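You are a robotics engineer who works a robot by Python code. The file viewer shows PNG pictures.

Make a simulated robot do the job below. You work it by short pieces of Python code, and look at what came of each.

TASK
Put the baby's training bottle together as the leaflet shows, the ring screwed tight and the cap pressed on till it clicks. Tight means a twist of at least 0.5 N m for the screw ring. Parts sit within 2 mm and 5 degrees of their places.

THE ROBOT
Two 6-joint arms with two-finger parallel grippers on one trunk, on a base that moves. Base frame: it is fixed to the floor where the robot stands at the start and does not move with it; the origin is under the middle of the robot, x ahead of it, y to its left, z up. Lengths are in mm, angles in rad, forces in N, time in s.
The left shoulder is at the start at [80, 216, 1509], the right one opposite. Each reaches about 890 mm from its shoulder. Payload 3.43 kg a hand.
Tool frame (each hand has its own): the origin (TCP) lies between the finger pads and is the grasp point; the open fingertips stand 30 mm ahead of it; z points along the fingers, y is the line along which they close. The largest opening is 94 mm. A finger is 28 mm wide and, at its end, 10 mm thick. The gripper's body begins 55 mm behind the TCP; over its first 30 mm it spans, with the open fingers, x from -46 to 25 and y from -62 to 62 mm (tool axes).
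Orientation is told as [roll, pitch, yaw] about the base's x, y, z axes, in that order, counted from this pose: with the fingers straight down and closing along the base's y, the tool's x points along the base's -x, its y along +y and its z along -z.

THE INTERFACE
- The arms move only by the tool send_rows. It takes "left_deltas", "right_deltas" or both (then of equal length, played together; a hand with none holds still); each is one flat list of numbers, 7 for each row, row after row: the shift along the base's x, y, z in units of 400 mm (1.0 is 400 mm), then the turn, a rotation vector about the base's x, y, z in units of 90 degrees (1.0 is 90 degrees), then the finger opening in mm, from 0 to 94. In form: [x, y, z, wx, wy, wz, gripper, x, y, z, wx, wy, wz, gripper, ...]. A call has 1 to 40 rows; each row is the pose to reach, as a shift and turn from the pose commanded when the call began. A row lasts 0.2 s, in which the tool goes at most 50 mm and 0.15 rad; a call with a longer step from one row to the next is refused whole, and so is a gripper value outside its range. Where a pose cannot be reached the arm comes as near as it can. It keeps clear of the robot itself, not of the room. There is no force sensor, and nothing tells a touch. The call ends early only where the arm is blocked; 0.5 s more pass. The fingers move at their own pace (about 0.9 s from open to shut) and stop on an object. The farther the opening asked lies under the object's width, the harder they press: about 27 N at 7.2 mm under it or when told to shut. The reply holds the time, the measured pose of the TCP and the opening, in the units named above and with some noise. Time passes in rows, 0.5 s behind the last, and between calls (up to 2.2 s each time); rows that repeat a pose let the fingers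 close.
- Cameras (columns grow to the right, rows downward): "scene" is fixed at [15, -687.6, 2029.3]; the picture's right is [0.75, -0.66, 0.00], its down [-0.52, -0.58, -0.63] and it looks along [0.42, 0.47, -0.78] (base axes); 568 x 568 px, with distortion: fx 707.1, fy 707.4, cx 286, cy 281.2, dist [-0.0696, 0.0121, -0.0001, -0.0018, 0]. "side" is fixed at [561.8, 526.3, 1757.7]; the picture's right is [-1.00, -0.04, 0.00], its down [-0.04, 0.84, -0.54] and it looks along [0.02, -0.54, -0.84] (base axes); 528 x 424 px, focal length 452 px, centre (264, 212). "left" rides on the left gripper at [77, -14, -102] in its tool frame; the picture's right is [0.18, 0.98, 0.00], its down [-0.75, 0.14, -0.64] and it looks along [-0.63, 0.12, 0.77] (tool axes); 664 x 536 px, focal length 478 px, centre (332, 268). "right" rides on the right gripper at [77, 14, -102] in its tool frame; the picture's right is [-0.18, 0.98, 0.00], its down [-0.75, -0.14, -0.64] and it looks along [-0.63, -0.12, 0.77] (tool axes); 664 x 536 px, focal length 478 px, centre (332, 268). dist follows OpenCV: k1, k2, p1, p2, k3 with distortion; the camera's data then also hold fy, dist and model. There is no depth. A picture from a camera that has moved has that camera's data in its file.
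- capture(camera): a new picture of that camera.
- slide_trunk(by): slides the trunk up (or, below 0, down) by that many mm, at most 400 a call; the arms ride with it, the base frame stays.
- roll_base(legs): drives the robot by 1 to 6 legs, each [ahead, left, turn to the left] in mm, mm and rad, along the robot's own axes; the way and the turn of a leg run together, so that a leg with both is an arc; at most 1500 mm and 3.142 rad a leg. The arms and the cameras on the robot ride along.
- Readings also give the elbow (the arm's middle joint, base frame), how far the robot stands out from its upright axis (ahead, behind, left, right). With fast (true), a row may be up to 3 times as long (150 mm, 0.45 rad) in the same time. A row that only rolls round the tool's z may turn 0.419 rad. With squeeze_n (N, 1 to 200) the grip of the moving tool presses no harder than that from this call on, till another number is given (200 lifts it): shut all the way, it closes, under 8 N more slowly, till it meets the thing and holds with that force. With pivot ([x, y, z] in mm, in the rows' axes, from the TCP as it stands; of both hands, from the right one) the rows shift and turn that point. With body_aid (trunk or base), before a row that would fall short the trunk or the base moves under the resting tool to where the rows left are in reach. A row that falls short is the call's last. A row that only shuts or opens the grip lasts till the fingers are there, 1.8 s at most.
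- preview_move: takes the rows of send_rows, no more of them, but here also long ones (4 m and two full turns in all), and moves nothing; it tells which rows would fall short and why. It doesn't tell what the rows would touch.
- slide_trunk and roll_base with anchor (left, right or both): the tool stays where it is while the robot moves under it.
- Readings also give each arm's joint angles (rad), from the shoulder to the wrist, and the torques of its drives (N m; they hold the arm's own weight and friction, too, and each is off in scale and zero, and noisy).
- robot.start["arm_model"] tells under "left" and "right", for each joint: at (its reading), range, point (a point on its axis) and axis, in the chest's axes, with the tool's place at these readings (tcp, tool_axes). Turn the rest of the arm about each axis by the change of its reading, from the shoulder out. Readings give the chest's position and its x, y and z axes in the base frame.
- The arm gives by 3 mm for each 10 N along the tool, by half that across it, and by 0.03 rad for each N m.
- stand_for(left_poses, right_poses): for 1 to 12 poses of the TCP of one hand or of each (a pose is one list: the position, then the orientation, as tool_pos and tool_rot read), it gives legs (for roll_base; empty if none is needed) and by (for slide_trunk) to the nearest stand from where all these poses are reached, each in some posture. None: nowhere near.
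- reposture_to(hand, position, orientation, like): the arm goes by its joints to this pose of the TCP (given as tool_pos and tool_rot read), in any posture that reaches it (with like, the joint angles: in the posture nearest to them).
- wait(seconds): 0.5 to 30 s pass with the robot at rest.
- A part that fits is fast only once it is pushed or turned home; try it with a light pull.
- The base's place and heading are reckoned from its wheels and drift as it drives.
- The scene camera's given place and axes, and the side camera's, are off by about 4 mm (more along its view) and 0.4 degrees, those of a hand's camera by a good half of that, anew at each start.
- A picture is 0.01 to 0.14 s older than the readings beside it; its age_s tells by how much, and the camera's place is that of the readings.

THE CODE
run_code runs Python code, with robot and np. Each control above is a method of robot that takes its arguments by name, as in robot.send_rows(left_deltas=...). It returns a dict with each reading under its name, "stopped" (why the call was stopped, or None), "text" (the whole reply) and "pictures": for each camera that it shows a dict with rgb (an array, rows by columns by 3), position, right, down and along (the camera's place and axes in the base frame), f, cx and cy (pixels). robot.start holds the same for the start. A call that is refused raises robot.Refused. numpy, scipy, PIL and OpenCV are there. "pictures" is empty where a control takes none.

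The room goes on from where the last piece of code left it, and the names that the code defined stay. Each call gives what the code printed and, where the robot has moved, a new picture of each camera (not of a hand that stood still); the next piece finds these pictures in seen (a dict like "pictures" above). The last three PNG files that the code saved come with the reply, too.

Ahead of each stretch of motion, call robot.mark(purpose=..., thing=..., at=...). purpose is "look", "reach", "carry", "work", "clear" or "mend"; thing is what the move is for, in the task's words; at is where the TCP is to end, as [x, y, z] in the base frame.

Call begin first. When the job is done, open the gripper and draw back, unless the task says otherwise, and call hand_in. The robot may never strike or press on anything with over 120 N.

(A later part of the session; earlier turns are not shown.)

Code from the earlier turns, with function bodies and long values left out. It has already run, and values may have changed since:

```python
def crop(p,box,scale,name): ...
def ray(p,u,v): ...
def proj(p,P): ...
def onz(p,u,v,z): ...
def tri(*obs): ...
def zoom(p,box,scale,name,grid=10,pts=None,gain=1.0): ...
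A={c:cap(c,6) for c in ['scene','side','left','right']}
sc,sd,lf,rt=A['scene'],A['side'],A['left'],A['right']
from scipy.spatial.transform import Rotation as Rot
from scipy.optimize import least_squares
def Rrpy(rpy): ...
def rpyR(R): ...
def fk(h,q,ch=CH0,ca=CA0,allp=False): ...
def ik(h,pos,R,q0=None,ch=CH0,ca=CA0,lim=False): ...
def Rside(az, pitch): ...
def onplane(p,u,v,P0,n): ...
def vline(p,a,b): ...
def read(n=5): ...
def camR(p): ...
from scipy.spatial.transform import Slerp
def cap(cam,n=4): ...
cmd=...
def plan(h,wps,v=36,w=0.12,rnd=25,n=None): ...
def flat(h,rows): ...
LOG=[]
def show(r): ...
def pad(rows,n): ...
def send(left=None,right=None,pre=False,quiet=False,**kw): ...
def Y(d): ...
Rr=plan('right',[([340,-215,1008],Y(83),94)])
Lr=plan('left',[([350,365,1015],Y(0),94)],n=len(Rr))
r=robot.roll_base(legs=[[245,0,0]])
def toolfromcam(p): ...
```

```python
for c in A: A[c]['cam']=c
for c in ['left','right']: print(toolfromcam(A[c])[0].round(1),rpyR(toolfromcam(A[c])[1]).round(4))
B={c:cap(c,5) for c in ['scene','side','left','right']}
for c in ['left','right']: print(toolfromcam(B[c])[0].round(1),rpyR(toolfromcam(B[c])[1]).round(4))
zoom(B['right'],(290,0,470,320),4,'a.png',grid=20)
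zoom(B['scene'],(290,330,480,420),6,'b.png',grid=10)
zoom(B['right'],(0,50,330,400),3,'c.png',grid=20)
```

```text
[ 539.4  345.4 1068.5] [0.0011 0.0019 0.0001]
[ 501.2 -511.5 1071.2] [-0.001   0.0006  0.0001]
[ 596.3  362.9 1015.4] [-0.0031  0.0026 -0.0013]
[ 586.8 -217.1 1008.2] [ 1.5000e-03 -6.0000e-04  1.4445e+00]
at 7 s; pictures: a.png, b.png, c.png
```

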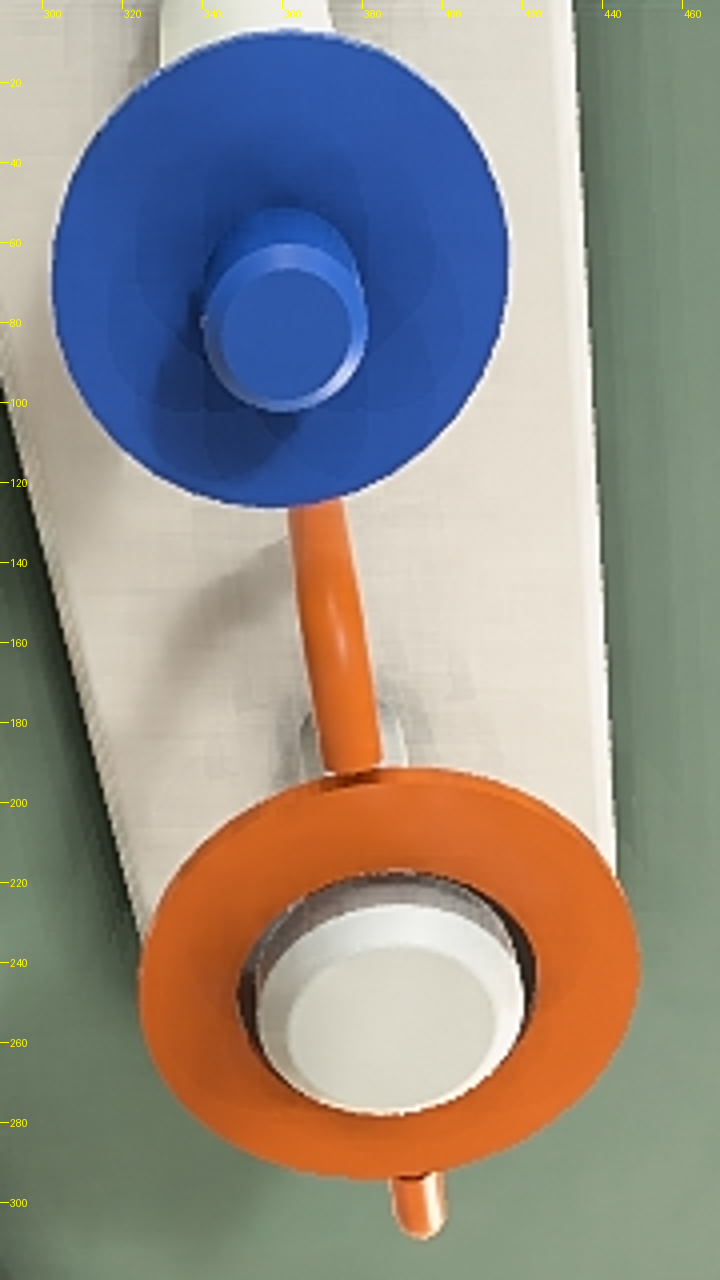

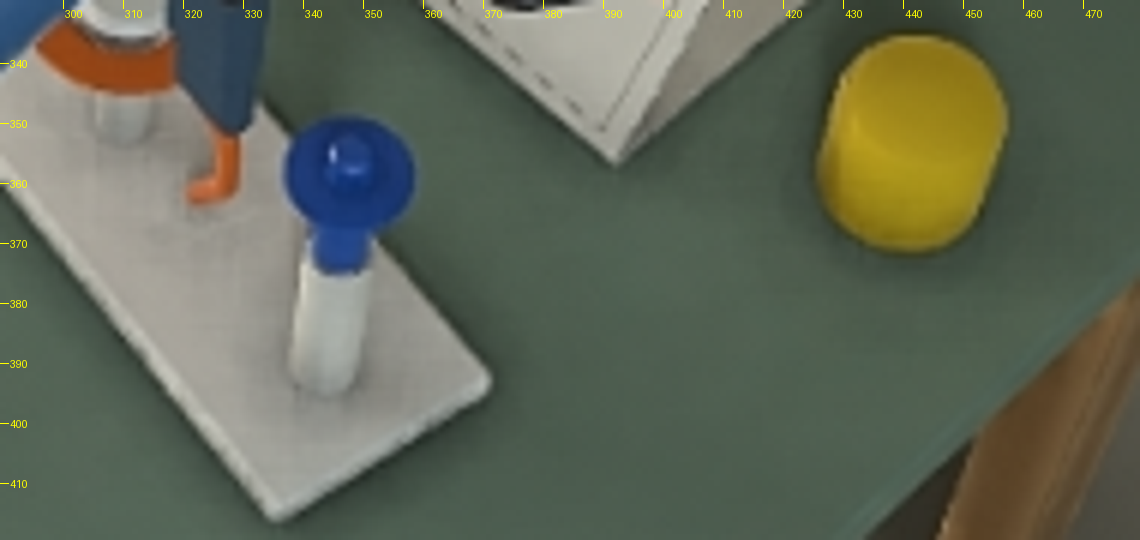

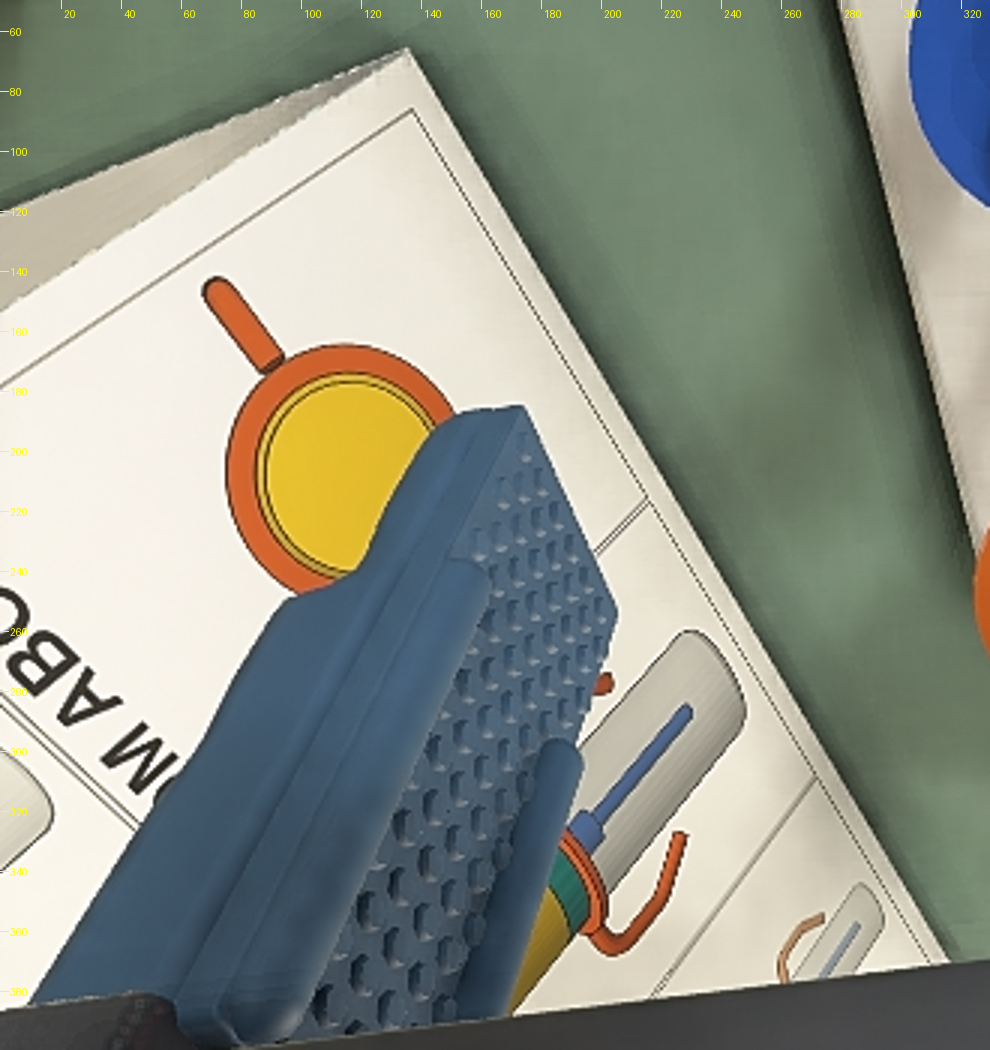

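```python
from scipy.ndimage import map_coordinates, gaussian_filter
def circ(c,r,a,nrm=None):
    a=np.radians(np.asarray(a,float)); P=np.stack([np.cos(a),np.sin(a),0*a],1)*r
    if nrm is not None: P=Rot.from_rotvec([nrm[0],nrm[1],0]).apply(P)
    return P+np.array(c,float)
def edges(p,c,r,angs,win=4,chan=None,sign=0,nrm=None):
    img=gaussian_filter(p['rgb'],(0.6,0.6,0)); uv=proj(p,circ(c,r,angs,nrm)); uv2=proj(p,circ(c,r,np.array(angs)+.5,nrm)); cc=proj(p,c)[0]
    out=[]
    for a,b in zip(uv,uv2):
        t=(b-a)/np.linalg.norm(b-a); n=np.array([t[1],-t[0]])
        if n@(a-cc)<0: n=-n
        s=np.arange(-win,win+.01,.25); Q=a+s[:,None]*n
        if Q.min()<1 or Q[:,0].max()>img.shape[1]-2 or Q[:,1].max()>img.shape[0]-2: continue
        V=np.stack([np.mean([map_coordinates(img[...,k],[Q[:,1]+e*t[1],Q[:,0]+e*t[0]],order=1) for e in(-1,0,1)],0) for k in range(3)],1)
        G=(V[4:]-V[:-4]); g=np.linalg.norm(G,axis=1) if chan is None else (G@np.array(chan,float))
        if chan is not None and sign==0: g=np.abs(g)
        elif chan is not None: g=g*sign
        i=np.argmax(g)
        if i==0 or i==len(g)-1: continue
        lo,hi=max(i-3,0),min(i+4,len(g)); w=np.maximum(g[lo:hi]-.6*g[i],0)
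        if w.sum()<=0: continue
        out.append(a+n*(s[2:-2][lo:hi]@w/w.sum()))
    return np.array(out)
def fitz(p,E,z,r=None):
    P=np.array([onz(p,u,v,z) for u,v in E])[:,:2]
    c0=P.mean(0); M=np.c_[2*(P-c0),np.ones(len(P))]; x=np.linalg.lstsq(M,((P-c0)**2).sum(1),rcond=None)[0]
    x0=np.r_[x[:2]+c0,np.sqrt(x[2]+x[:2]@x[:2])]
    f=lambda x: np.linalg.norm(P-x[:2],axis=1)-(x[2] if r is None else r)
    s=least_squares(f,x0,loss='cauchy',f_scale=.25)
    return np.r_[s.x[:2],z],(s.x[2] if r is None else r),np.median(np.abs(f(s.x)))
def fitc(p,c,r,angs=np.arange(0,360,6),win=4,fixr=False,it=3,**kw):
    c=np.array(c,float)
    for i in range(it):
        E=edges(p,c,r,angs,win if i==0 else min(win,2.5),**kw); c,r,e=fitz(p,E,c[2],r if fixr else None)
    return c,r,e,E
def guess(p,u,v,z,rpx):
    c=onz(p,u,v,z); return c,rpx*((c-p['position'])@np.array(p['along']))/p['f']
rb=B['right']
res={}
for nm,(u,v,z,rp) in {'hout':(386.5,243.5,890,62.5),'hin':(386.5,246,890,37.5),'post':(387,256.5,900,26),'disc':(359.5,66,934,57),'knob':(360.5,83,946,16.5)}.items():
    c,r=guess(rb,u,v,z,rp); c,r,e,E=fitc(rb,c,r,win=3); res[nm]=(c,r,E); print(nm,c.round(2),round(r,2),round(e,2),proj(rb,c).round(1))
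zoom(rb,(290,0,470,320),4,'a.png',grid=20,pts=np.vstack([x[2] for x in res.values()]))
for nm,s1,s2 in [('hout',(311.1,329.5),(264.4,177.7)),('post',(311.1,326.5),(264.7,175)),('disc',(347.8,358.7),(272.5,129.7)),('knob',(348.4,355),(273,127))]:
    o=(rb,*proj(rb,res[nm][0])[0]); print(nm,tri(o,(sc,*s1),(sd,*s2)),tri(o,(sd,*s2)),tri(o,(sc,*s1)))
print('leaflet br',tri((rb,135.5,66),(sc,392,356.5),(sd,223,158)),tri((rb,135.5,66),(sd,223,158)))
```

```text
hout [ 584.94 -121.03  890.  ] 37.03 0.29 [[386.3 247.2]]
hin [ 585.15 -119.95  890.  ] 21.82 0.27 [[386.4 248.7]]
post [ 585.07 -120.98  900.  ] 15.21 0.27 [[387.6 258.1]]
disc [ 571.  -235.3  934. ] 20.5 0.06 [[359.4  71.6]]
knob [ 571.01 -235.21  946.  ] 5.48 0.02 [[361.1  83.5]]
hout (array([ 584.8, -122.8,  890.7]), [0.9, 5.1, 5.1]) (array([ 587.1, -123.4,  893.1]), [2.4, 2.4]) (array([ 584.8, -116.9,  882.2]), [1.8, 1.8])
post (array([ 584.5, -122.9,  901.2]), [0.9, 5.1, 4.8]) (array([ 586.7, -123.7,  903.3]), [2.0, 2.0]) (array([ 584.9, -116.6,  892.1]), [1.8, 1.8])
disc (array([ 570.3, -236.6,  934. ]), [1.4, 5.7, 5.2]) (array([ 572.7, -236.6,  937.9]), [1.9, 1.9]) (array([ 571.7, -230.4,  918.6]), [0.0, 0.0])
knob (array([ 570.2, -236. ,  944.9]), [1.4, 4.7, 4.0]) (array([ 572.2, -235.9,  948.1]), [1.3, 1.3]) (array([ 571.7, -230.5,  931.5]), [0.3, 0.3])
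leaflet br (array([ 702.2, -242.3,  812.4]), [1.7, 5.2, 4.4]) (array([ 703.9, -241.7,  815.5]), [1.9, 1.9])
at 7 s; pictures: a.png
```

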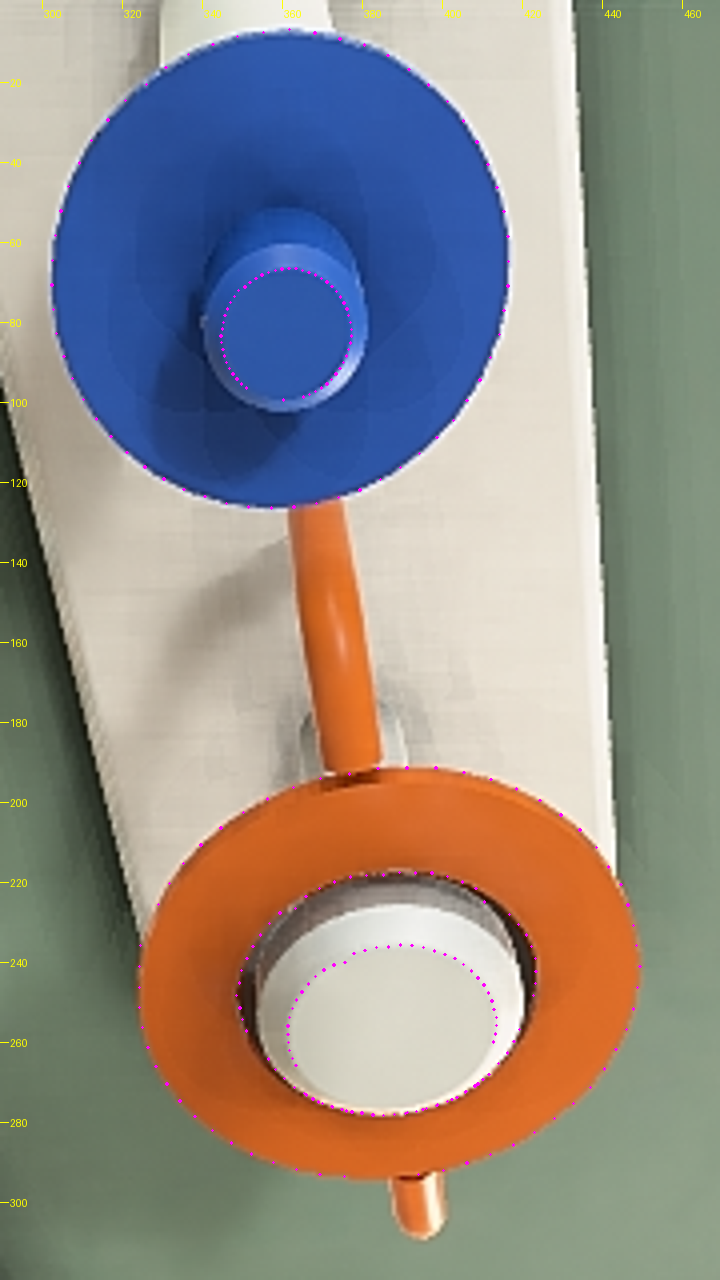

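```python
a=onz(rb,378,193,886); b=onz(rb,394,300,885); print(a,b,np.degrees(np.arctan2(*(b-a)[1::-1])))
a2=onz(rb,370,140,878); print(a2,np.degrees(np.arctan2(*(b-a2)[1::-1])))
cmd['right']=[np.array([586.5,-216.2,1007.7]),Rrpy([0,0,1.4455]),94.]
cmd['left']=[np.array([595.8,363.9,1014.9]),Rrpy([0,0,-0.002]),94.]
robot.mark(purpose='reach',thing='handle ring',at=[585,-121,912])
r=send(right=plan('right',[([585,-121,955],Y(83),94),([585,-121,912],Y(83),94)],v=30))
C=cap('right'); print(toolfromcam(C)[0].round(1),rpyR(toolfromcam(C)[1]).round(4))
```

```text
[ 580.82498093 -155.33161728  886.        ] [590.93030627 -73.28202286 885.        ] 82.97874244782848
[ 577.53904457 -182.51066991  878.        ] 83.01050581476899
left [594.6, 364.5, 1014.9] [-0.001, 0.002, -0.003] w 94.0 | cmd [ 595.8  363.9 1014.9] [ 0.     0.    -0.002] 
   q [0.489, -0.134, 0.0, 2.058, -0.002, -1.92, -0.489] tq [-0.48, 6.15, -0.5, 6.49, 0.08, -0.02, 0.03]
right [585.8, -120.0, 910.1] [-0.001, 0.0, 1.445] w 94.2 | cmd [ 585. -121.  912.] [0.    0.    1.449] 
   q [-0.326, -0.23, 0.0, 1.806, 0.007, -1.571, -1.119] tq [-0.97, 4.31, 0.61, 8.21, 0.05, -0.11, 0.06]
stopped None t 9.5 chest [250.6, 11.2, 1512.3] base [245.8, 1.6, -0.008]
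[ 586.3 -121.1  911.7] [9.0000e-04 2.0000e-04 1.4449e+00]
at 10 s; pictures: scene, right, side
```

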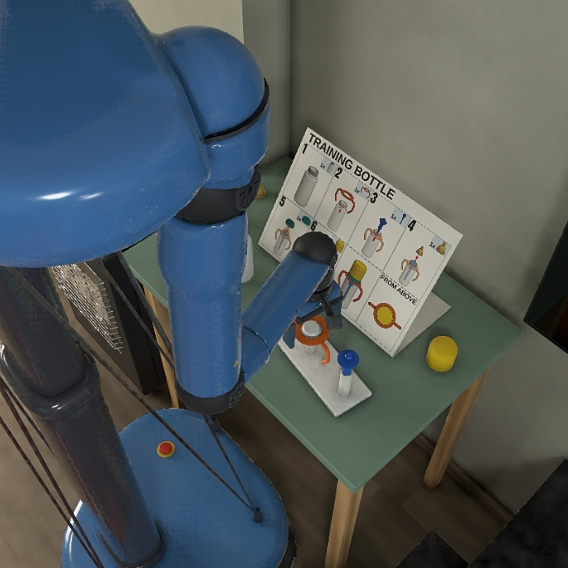

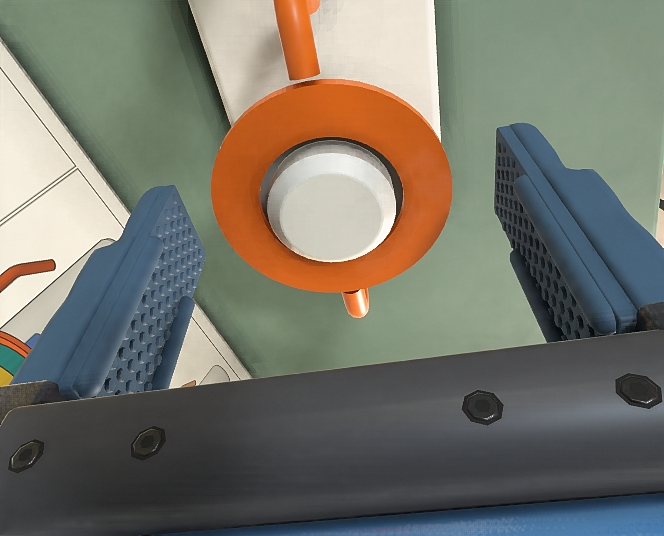

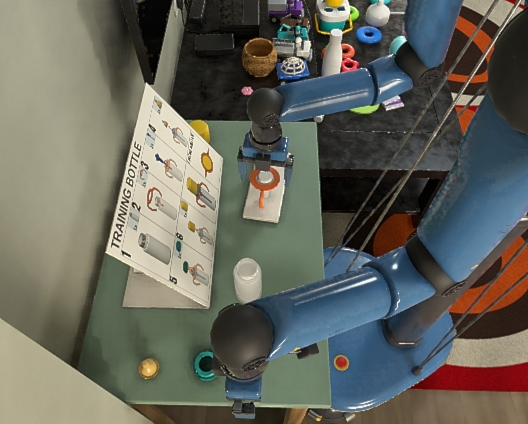

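```python
zoom(C,(480,110,560,270),7,'a.png',grid=10)
zoom(C,(140,170,220,330),7,'b.png',grid=10)
far=np.arange(0,170,5); 
for z in [886,888,890,892]:
    out=[]
    for p,c0 in [(rb,None),(C,None)]:
        c,r=guess(p,*( (386.3,247.2) if p is rb else (333,193)),z,62.5 if p is rb else 119)
        c,r,e,E=fitc(p,c,r,angs=np.arange(-15,185,4),win=6)
        ci,ri,ei,Ei=fitc(p,c,r*0.592,angs=np.arange(170,365,4),win=4)
        out.append((c.round(2),round(r,2),round(e,2),ci.round(2),round(ri,2),round(ei,2)))
    print(out[0]);print(out[1]);print()
zoom(C,(200,60,470,330),4,'c.png',grid=20,pts=np.vstack([E,Ei]))
```

```text
(array([ 585.53, -116.72,  886.  ]), np.float64(36.87), np.float64(0.02), array([ 586.4 , -118.29,  886.  ]), np.float64(20.75), np.float64(0.16))
(array([ 586.38, -124.12,  886.  ]), np.float64(37.28), np.float64(0.32), array([ 586.02, -124.91,  886.  ]), np.float64(21.46), np.float64(0.13))

(array([ 585.33, -118.28,  888.  ]), np.float64(36.54), np.float64(0.02), array([ 586.19, -119.84,  888.  ]), np.float64(20.56), np.float64(0.16))
(array([ 586.03, -125.27,  888.  ]), np.float64(36.72), np.float64(0.31), array([ 585.76, -126.3 ,  888.  ]), np.float64(20.91), np.float64(0.14))

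(array([ 585.13, -119.84,  890.  ]), np.float64(36.21), np.float64(0.02), array([ 585.99, -121.39,  890.  ]), np.float64(20.38), np.float64(0.16))
(array([ 585.66, -126.39,  890.  ]), np.float64(36.13), np.float64(0.31), array([ 585.42, -127.52,  890.  ]), np.float64(20.5), np.float64(0.19))

(array([ 584.93, -121.4 ,  892.  ]), np.float64(35.88), np.float64(0.02), array([ 585.78, -122.94,  892.  ]), np.float64(20.19), np.float64(0.15))
(array([ 585.29, -127.51,  892.  ]), np.float64(35.55), np.float64(0.3), array([ 585.11, -128.44,  892.  ]), np.float64(20.18), np.float64(0.16))
at 10 s; pictures: a.png, b.png, c.png
```

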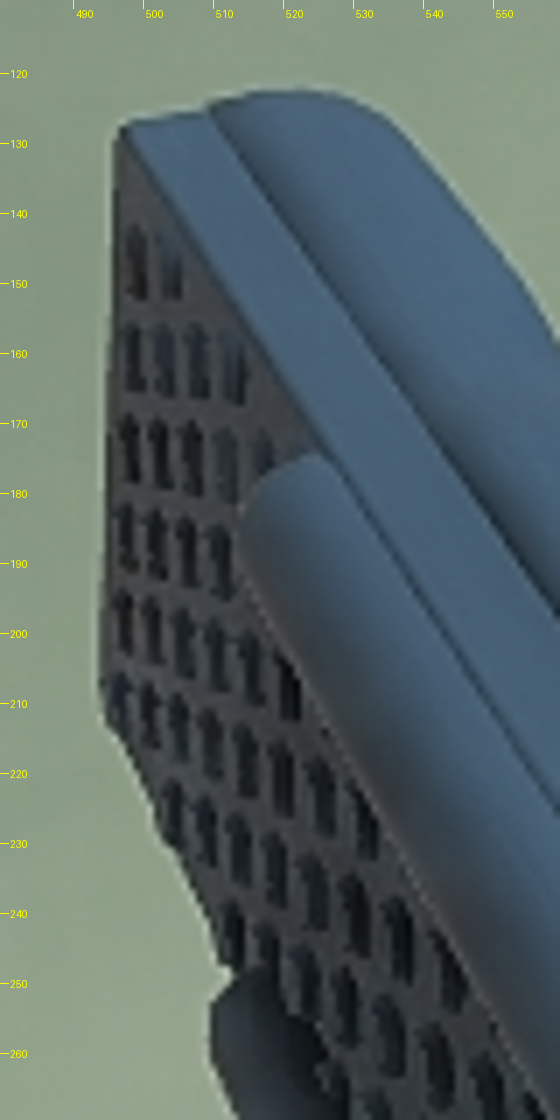

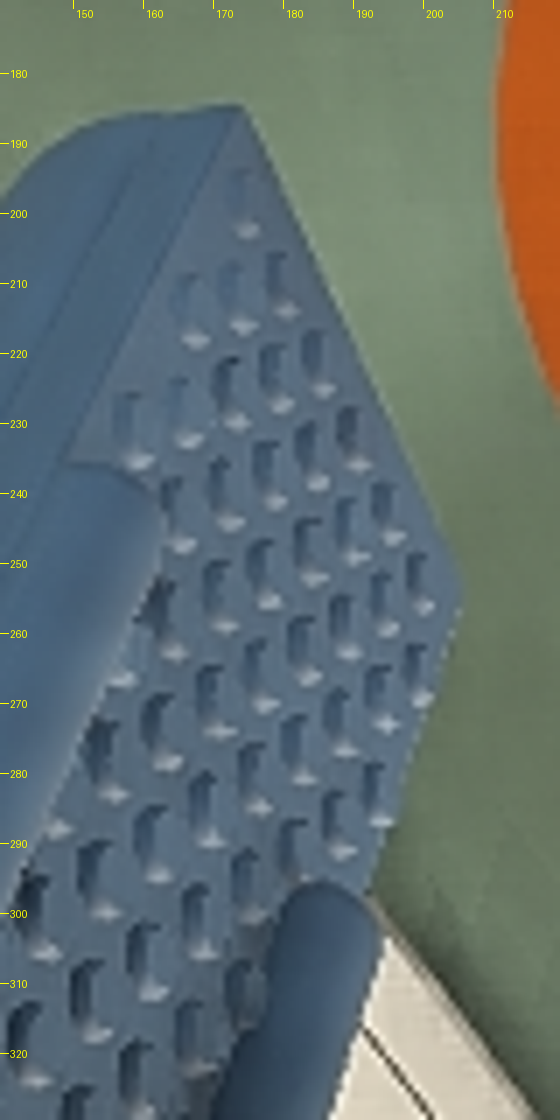

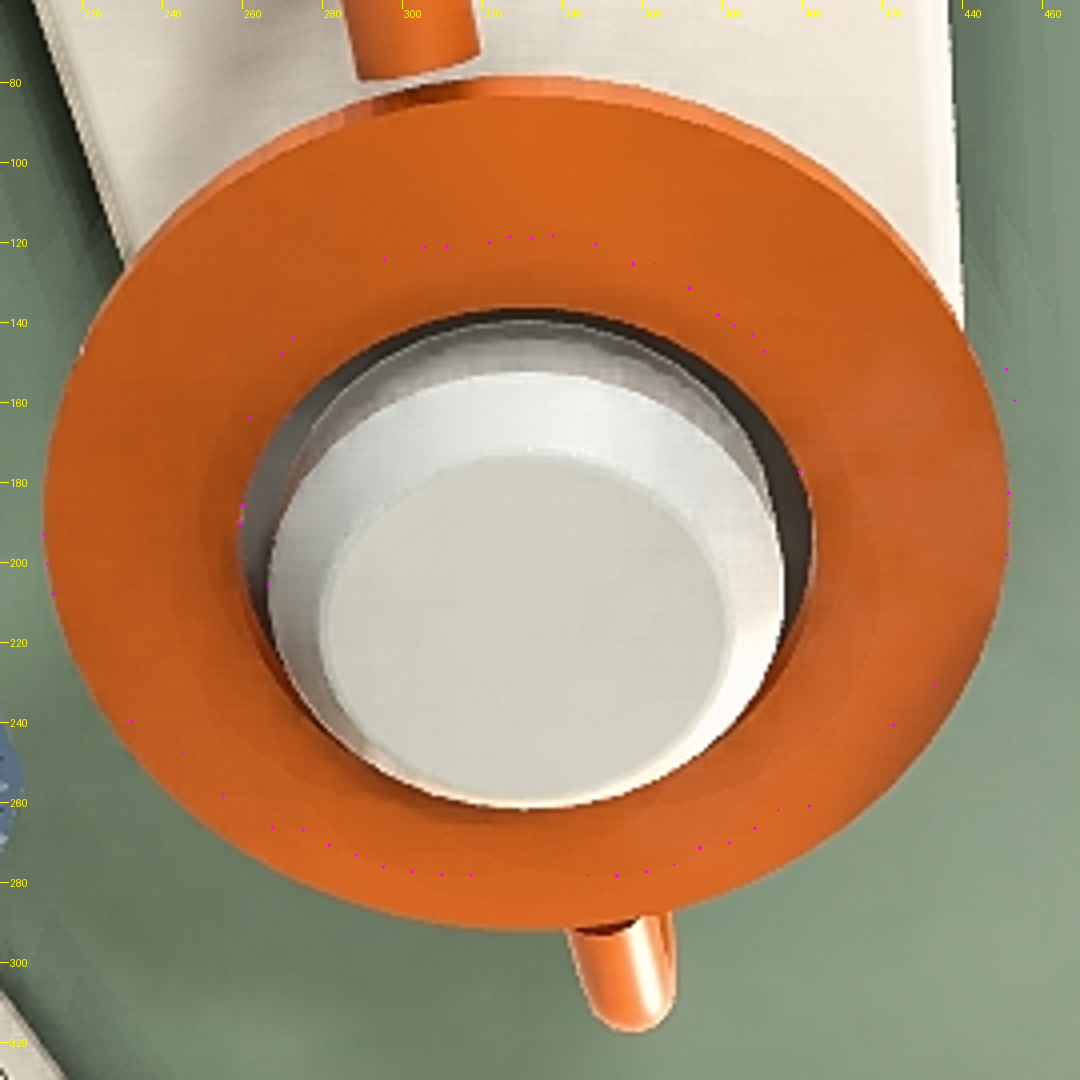

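```python
def fitp(p,pts,z,angs=np.arange(0,360,5),win=2.5,**kw):
    c,r,e=fitz(p,np.array(pts,float),z); return fitc(p,c,r,angs=angs,win=win,**kw)
c,r,e,E1=fitp(C,[(210.3,188),(451.8,188),(331,291.8),(331,83.5)],890)
ci,ri,ei,Ei1=fitp(C,[(259,195),(403.5,195),(331,136.3),(275,235)],890,angs=np.arange(150,385,4),win=2)
c0,r0,e0,E0=fitc(rb,[585.13,-119.84,890],36.21,angs=np.arange(-15,185,4),win=2.5)
for z in [886,888,890,892,894]:
    print(z,[np.round(x,2) for x in fitz(rb,E0,z)],[np.round(x,2) for x in fitz(C,E1,z)],[np.round(x,2) for x in fitz(C,Ei1,z)])
tp,tR=toolfromcam(C)
FC={(14,47.1):(496.2,127.5),(-14,47.1):(493.6,210),(14,-47.1):(174.3,184.5),(-14,-47.1):(205.7,254.5)}
for (x,y),uv in FC.items():
    print((x,y),proj(C,tp+tR@np.array([x,y,30.])).round(1),uv,(tR.T@(onplane(C,*uv,tp+tR[:,2]*30,tR[:,2])-tp)).round(2))
print('thick',onplane(C,331,78.3,c+[0,-r,0],[0,1,0]).round(1),onplane(C,331,83.5,c+[0,-r,0],[0,1,0]).round(1))
```

```text
886 [array([ 585.54, -116.69,  886.  ]), np.float64(36.86), np.float64(0.02)] [array([ 587.8 , -118.58,  886.  ]), np.float64(37.45), np.float64(0.04)] [array([ 587.74, -118.92,  886.  ]), np.float64(22.37), np.float64(0.08)]
888 [array([ 585.34, -118.26,  888.  ]), np.float64(36.53), np.float64(0.02)] [array([ 587.41, -119.79,  888.  ]), np.float64(36.86), np.float64(0.04)] [array([ 587.35, -120.13,  888.  ]), np.float64(22.02), np.float64(0.07)]
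890 [array([ 585.14, -119.82,  890.  ]), np.float64(36.2), np.float64(0.02)] [array([ 587.02, -120.99,  890.  ]), np.float64(36.27), np.float64(0.04)] [array([ 586.96, -121.33,  890.  ]), np.float64(21.67), np.float64(0.07)]
892 [array([ 584.94, -121.38,  892.  ]), np.float64(35.87), np.float64(0.02)] [array([ 586.63, -122.2 ,  892.  ]), np.float64(35.69), np.float64(0.04)] [array([ 586.57, -122.54,  892.  ]), np.float64(21.32), np.float64(0.07)]
894 [array([ 584.75, -122.94,  894.  ]), np.float64(35.54), np.float64(0.02)] [array([ 586.24, -123.41,  894.  ]), np.float64(35.1), np.float64(0.04)] [array([ 586.18, -123.74,  894.  ]), np.float64(20.96), np.float64(0.07)]
(14, 47.1) [[485.9 121.3]] (496.2, 127.5) [11.53 50.07 30.  ]
(-14, 47.1) [[484.2 203.2]] (493.6, 210) [-17.27  50.16  30.  ]
(14, -47.1) [[175.9 175.3]] (174.3, 184.5) [ 10.99 -48.88  30.  ]
(-14, -47.1) [[207.4 245.9]] (205.7, 254.5) [-17.56 -49.05  30.  ]
thick [ 575.3 -157.3  891.6] [ 575.3 -157.3  895.4]
at 10 s; pictures: none, as the robot has not moved
```

```python
robot.mark(purpose='reach',thing='handle ring',at=[586,-121,908])
rows=[(np.array([585.6,-121.3,909.5]),Y(83),86.),(np.array([586,-121.5,908.]),Y(83),78.),(np.array([586,-121.5,908.]),Y(83),62.)]
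r=send(right=rows)
D1=cap('right'); print(toolfromcam(D1)[0].round(1),rpyR(toolfromcam(D1)[1]).round(4))
```

```text
left [594.4, 364.4, 1015.0] [-0.001, 0.002, -0.003] w 94.0 | cmd [ 595.8  363.9 1014.9] [ 0.     0.    -0.002] 
   q [0.489, -0.134, 0.0, 2.056, -0.002, -1.918, -0.489] tq [-0.6, 5.91, -0.45, 6.3, 0.07, -0.01, 0.04]
right [586.3, -121.0, 908.2] [0.001, 0.001, 1.445] w 71.0 | cmd [ 586.  -121.5  908. ] [0.    0.    1.449] 
   q [-0.325, -0.227, 0.0, 1.796, 0.005, -1.566, -1.121] tq [-1.36, 3.18, 0.43, 7.6, 0.19, 0.03, 0.04]
stopped None t 10.4 chest [250.3, 11.1, 1512.3] base [245.9, 1.5, -0.008]
[ 586.5 -121.7  909.6] [3.0000e-04 1.1000e-03 1.4425e+00]
at 10 s; pictures: scene, right, side
```

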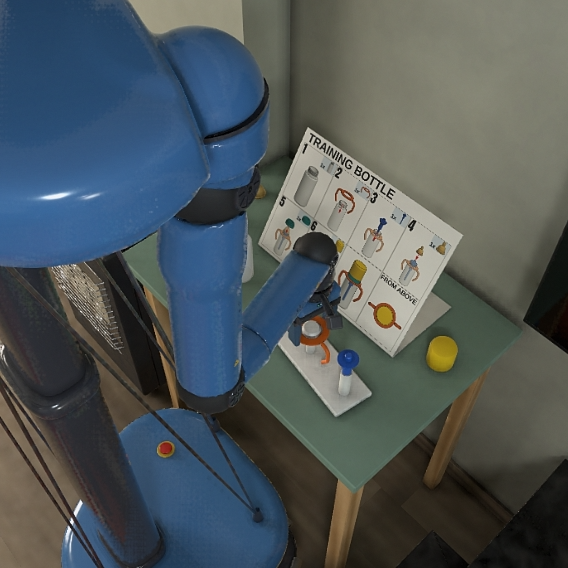

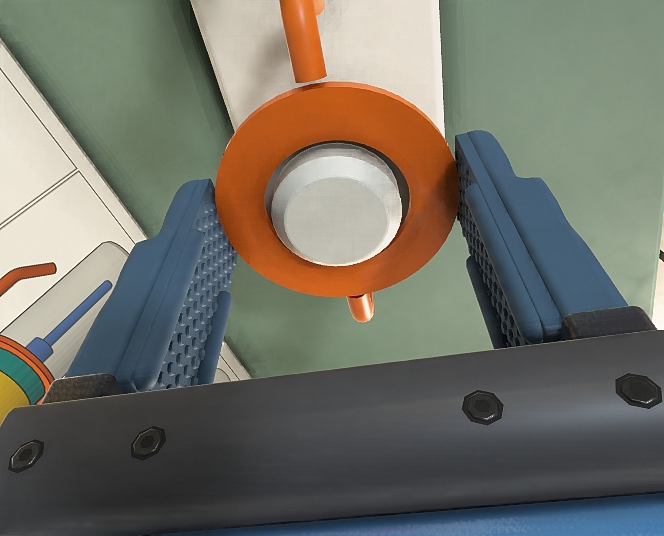

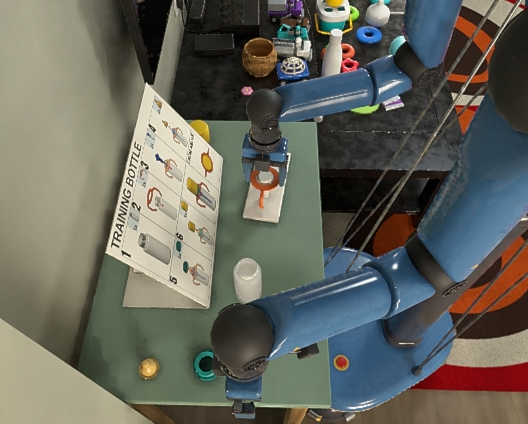

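```python
robot.mark(purpose='carry',thing='handle ring',at=[610,135,935])
rows=plan('right',[([586,-121.5,1005],Y(83),62),([591,90,1032],Y(78),62)],v=30,rnd=22)
r=send(right=rows)
D2=cap('right'); print(toolfromcam(D2)[0].round(1),rpyR(toolfromcam(D2)[1]).round(4))
D2s=cap('side'); D2c=cap('scene')
zoom(D2,(200,60,470,330),4,'a.png',grid=20)
zoom(D2s,(200,170,320,320),7,'b.png',grid=10)
```

```text
left [594.5, 364.4, 1015.0] [-0.001, 0.002, -0.003] w 94.0 | cmd [ 595.8  363.9 1014.9] [ 0.     0.    -0.002] 
   q [0.489, -0.134, 0.0, 2.058, -0.002, -1.92, -0.489] tq [-0.26, 5.76, -0.64, 6.31, 0.09, -0.03, 0.0]
right [590.4, 92.4, 1031.6] [0.001, 0.001, 1.367] w 71.0 | cmd [ 591.   90. 1032.] [0.    0.    1.361] 
   q [-0.855, 0.14, 0.0, 1.799, 0.002, -1.934, -0.513] tq [-0.53, 9.58, 0.53, 8.65, 0.21, 0.1, 0.01]
stopped None t 13.3 chest [250.7, 11.3, 1512.3] base [245.8, 1.7, -0.008]
[ 590.7   91.6 1032.7] [6.0000e-04 9.0000e-04 1.3659e+00]
at 13 s; pictures: scene, right, side, a.png, b.png
```

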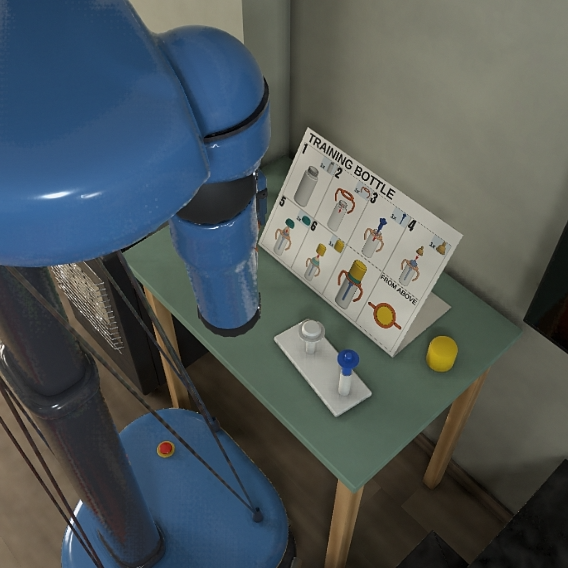

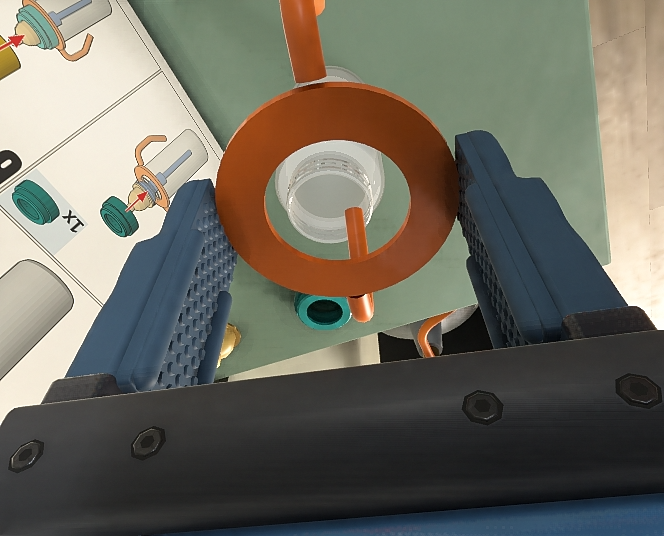

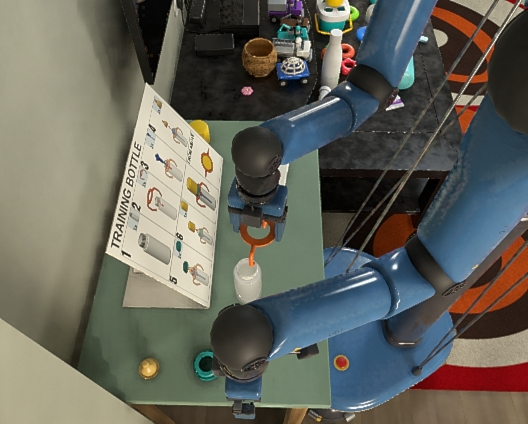

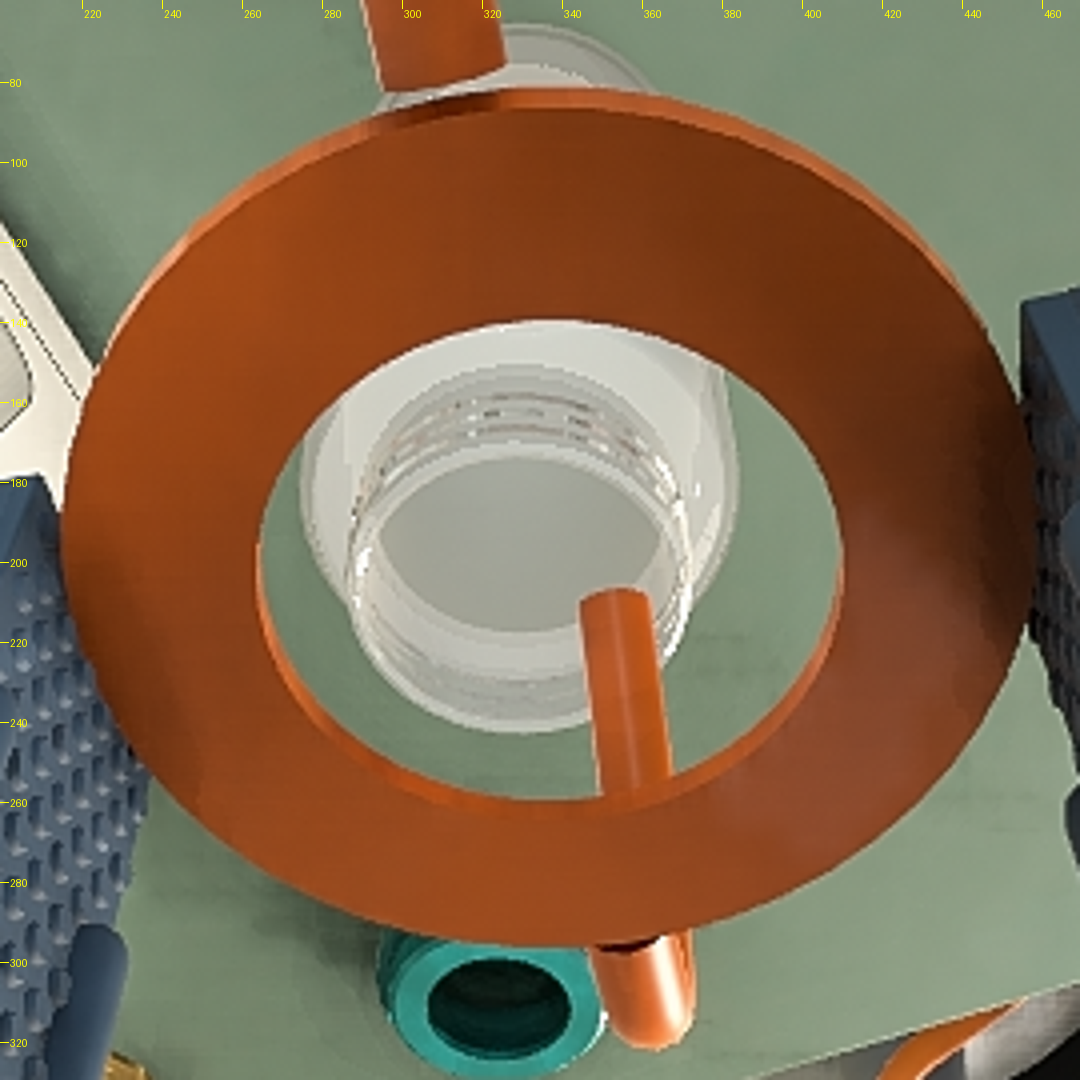

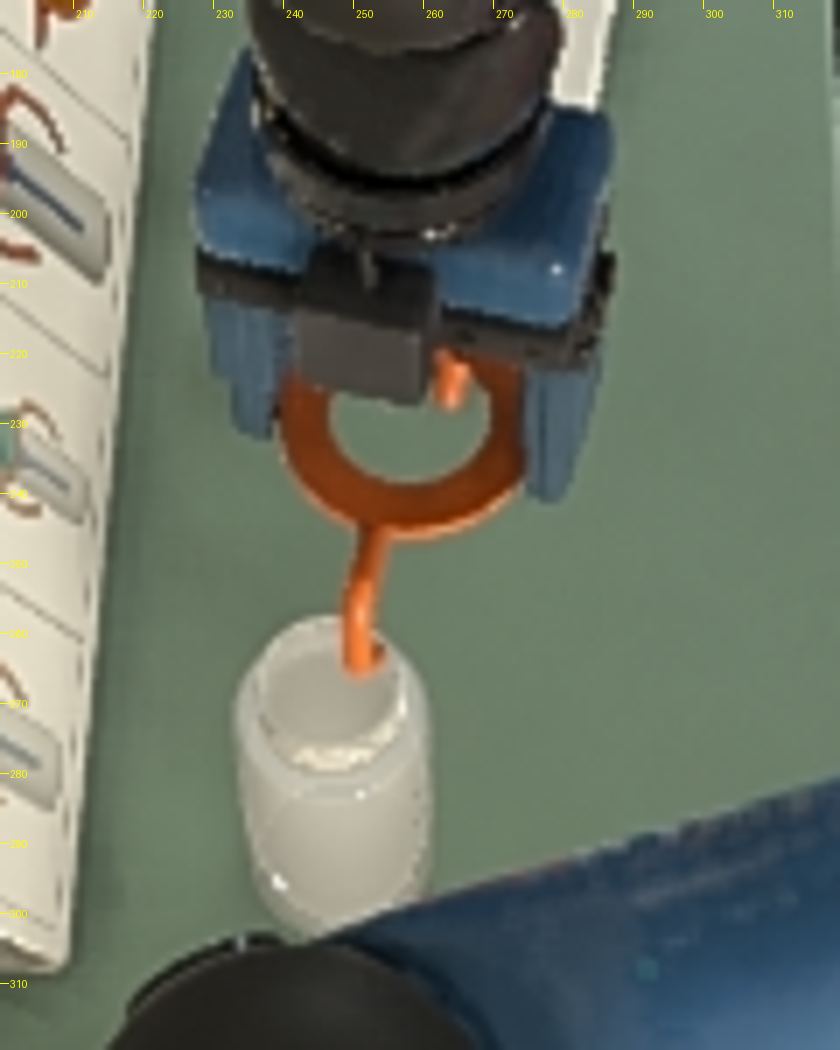

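```python
def fit5(p,E,c,r,nrm=(0,0)):
    # centre and tilt of a circle of known radius from one view
    R_=[ray(p,u,v) for u,v in E]; o=R_[0][0]; Dd=np.array([x[1] for x in R_])
    def f(x):
        n=Rot.from_rotvec([x[3],x[4],0]).apply([0,0,1]); t=((x[:3]-o)@n)/(Dd@n)
        return np.linalg.norm(o+Dd*t[:,None]-x[:3],axis=1)-r
    s=least_squares(f,np.r_[c,nrm],loss='cauchy',f_scale=.15,x_scale=[1,1,1,.01,.01])
    return s.x[:3],s.x[3:],np.median(np.abs(s.fun))
def intool(p,P):
    tp,tR=toolfromcam(p); return tR.T@(np.array(P)-tp)
c,r,e,E=fitp(D2,[(214.5,192),(458,192),(335,296),(335,86.3)],1014.5,win=2)
c5,n5,e5=fit5(D2,E,c,36.25); print('ring',c.round(2),r,e,'|',c5.round(2),np.degrees(n5).round(2),e5,'tool',intool(D2,c5).round(2))
c5b,n5b,e5=fit5(C,E1,[587,-121,890],36.25); print('ring on post',c5b.round(2),np.degrees(n5b).round(2))
zoom(D2,(265,135,395,255),9,'a.png',grid=10)
for z in [931,935,939]:
    cb,rb_,e,Eb=fitp(D2,[(287.3,208),(372.3,203),(329,242.5),(329,170)],z,angs=np.arange(-30,200,5),win=2); print(cb.round(2),round(rb_,2),round(e,2))
    print('   body r',fitz(D2,np.array([(274.7,178),(384,178),(281,200),(378.5,200)]),z-21))
o,d=ray(D2,353,208); P=o+d*217/(d@D2['along']); print('tip',intool(D2,P).round(1))
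print('tip side',tri((D2,353,209),(D2s,252.5,263.5)), intool(D2,tri((D2,353,209),(D2s,252.5,263.5))[0]), 'ring', tri((D2,*proj(D2,c5)[0]),(D2s,257.8,229)))
print('neck',tri((D2,*proj(D2,cb)[0]),(sd,246.6,267.3)))
```

```text
ring [ 589.53   91.48 1014.5 ] 35.92504646595577 0.03630360133515609 | [ 589.79   92.19 1013.31] [ 0.08 -0.16] 0.027947448398052188 tool [-0.45  1.01 19.41]
ring on post [ 587.   -120.98  889.96] [ 0.12 -0.14]
[612.55 140.18 931.  ] 21.64 0.08
   body r (array([611.34515713, 137.17596774, 910.        ]), np.float64(29.06785612716871), np.float64(0.0824451136977924))
[611.55 137.81 935.  ] 21.22 0.07
   body r (array([610.45642616, 135.07499118, 914.        ]), np.float64(28.55063363141601), np.float64(0.08097971148270666))
[610.54 135.43 939.  ] 20.79 0.07
   body r (array([609.56769685, 132.97401343, 918.        ]), np.float64(28.033411184495712), np.float64(0.07951420478194038))
tip [-41.3   1.5  81.8]
tip side (array([599.9, 132.7, 950.9]), [2.1, 2.1]) [-42.2270194   -0.68779564  81.78140957] ring (array([ 591.1,   91. , 1015.1]), [1.7, 1.7])
neck (array([612.3, 135.5, 938.6]), [1.6, 1.6])
at 13 s; pictures: a.png
```

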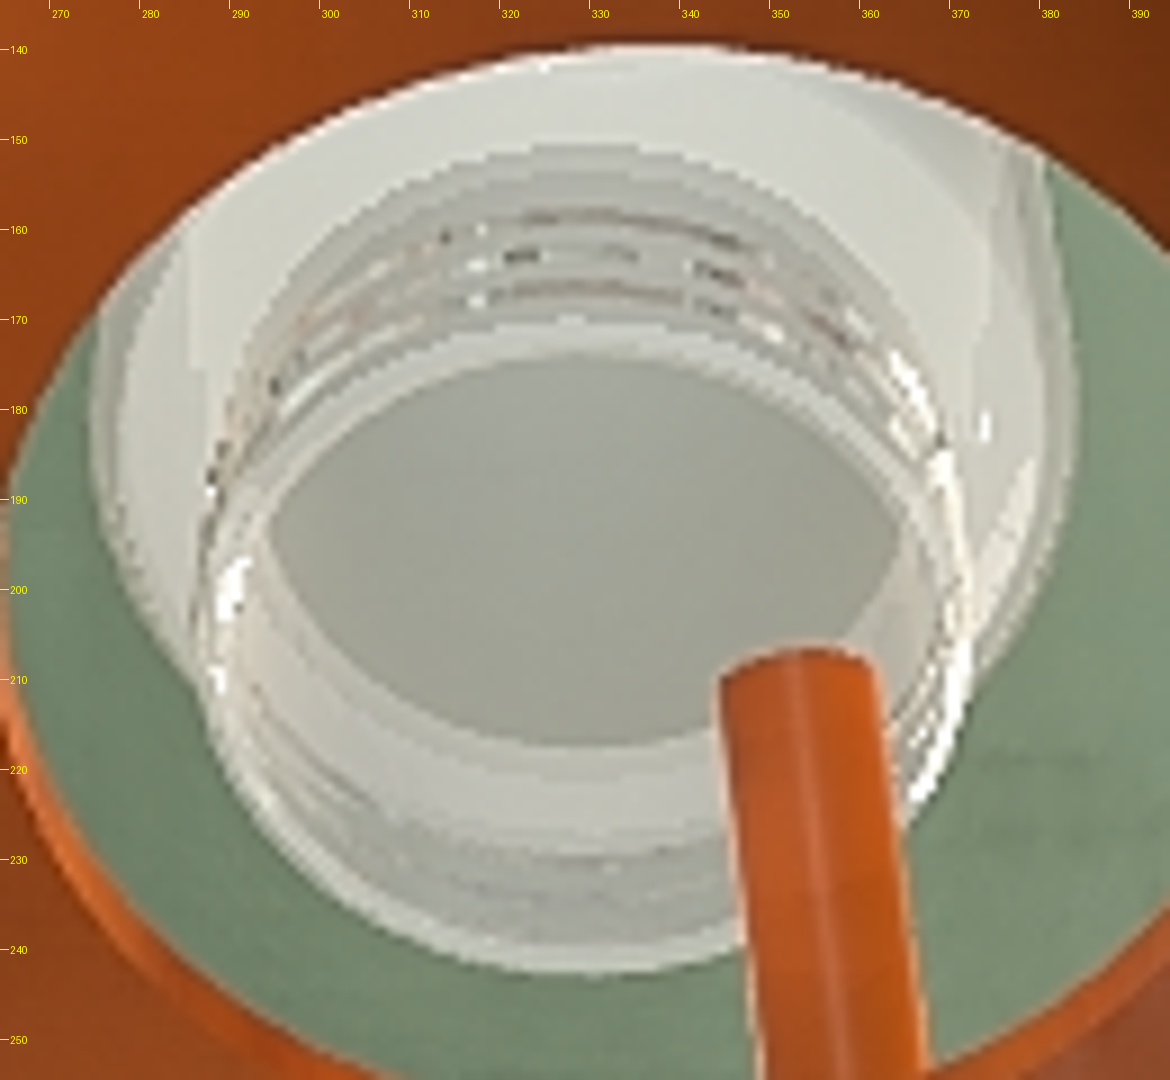

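```python
rows=plan('right',[([612.3,134.4,1030],Y(78),62),([612.3,134.4,968],Y(78),62)],v=20,rnd=9)
r=send(right=rows)
D3=cap('right'); print(toolfromcam(D3)[0].round(1),rpyR(toolfromcam(D3)[1]).round(4))
D3s=cap('side')
zoom(D3,(240,70,440,290),5.5,'a.png',grid=10)
zoom(D3s,(200,200,300,320),8,'b.png',grid=10)
```

```text
left [594.6, 364.5, 1014.9] [-0.001, 0.002, -0.003] w 94.0 | cmd [ 595.8  363.9 1014.9] [ 0.     0.    -0.002] 
   q [0.489, -0.134, 0.0, 2.058, -0.002, -1.92, -0.489] tq [-0.46, 6.03, -0.63, 6.54, 0.09, -0.05, 0.08]
right [612.9, 133.8, 965.6] [-0.002, -0.004, 1.355] w 71.0 | cmd [612.3 134.4 968. ] [0.    0.    1.361] 
   q [-0.878, 0.241, 0.0, 1.456, 0.0, -1.686, -0.48] tq [-1.47, 12.15, 0.64, 8.83, 0.03, -0.1, 0.11]
stopped None t 15.4 chest [250.7, 11.3, 1512.3] base [245.9, 1.6, -0.008]
[613.7 133.  967.5] [-0.002  -0.0044  1.3564]
at 15 s; pictures: scene, right, side, a.png, b.png
```

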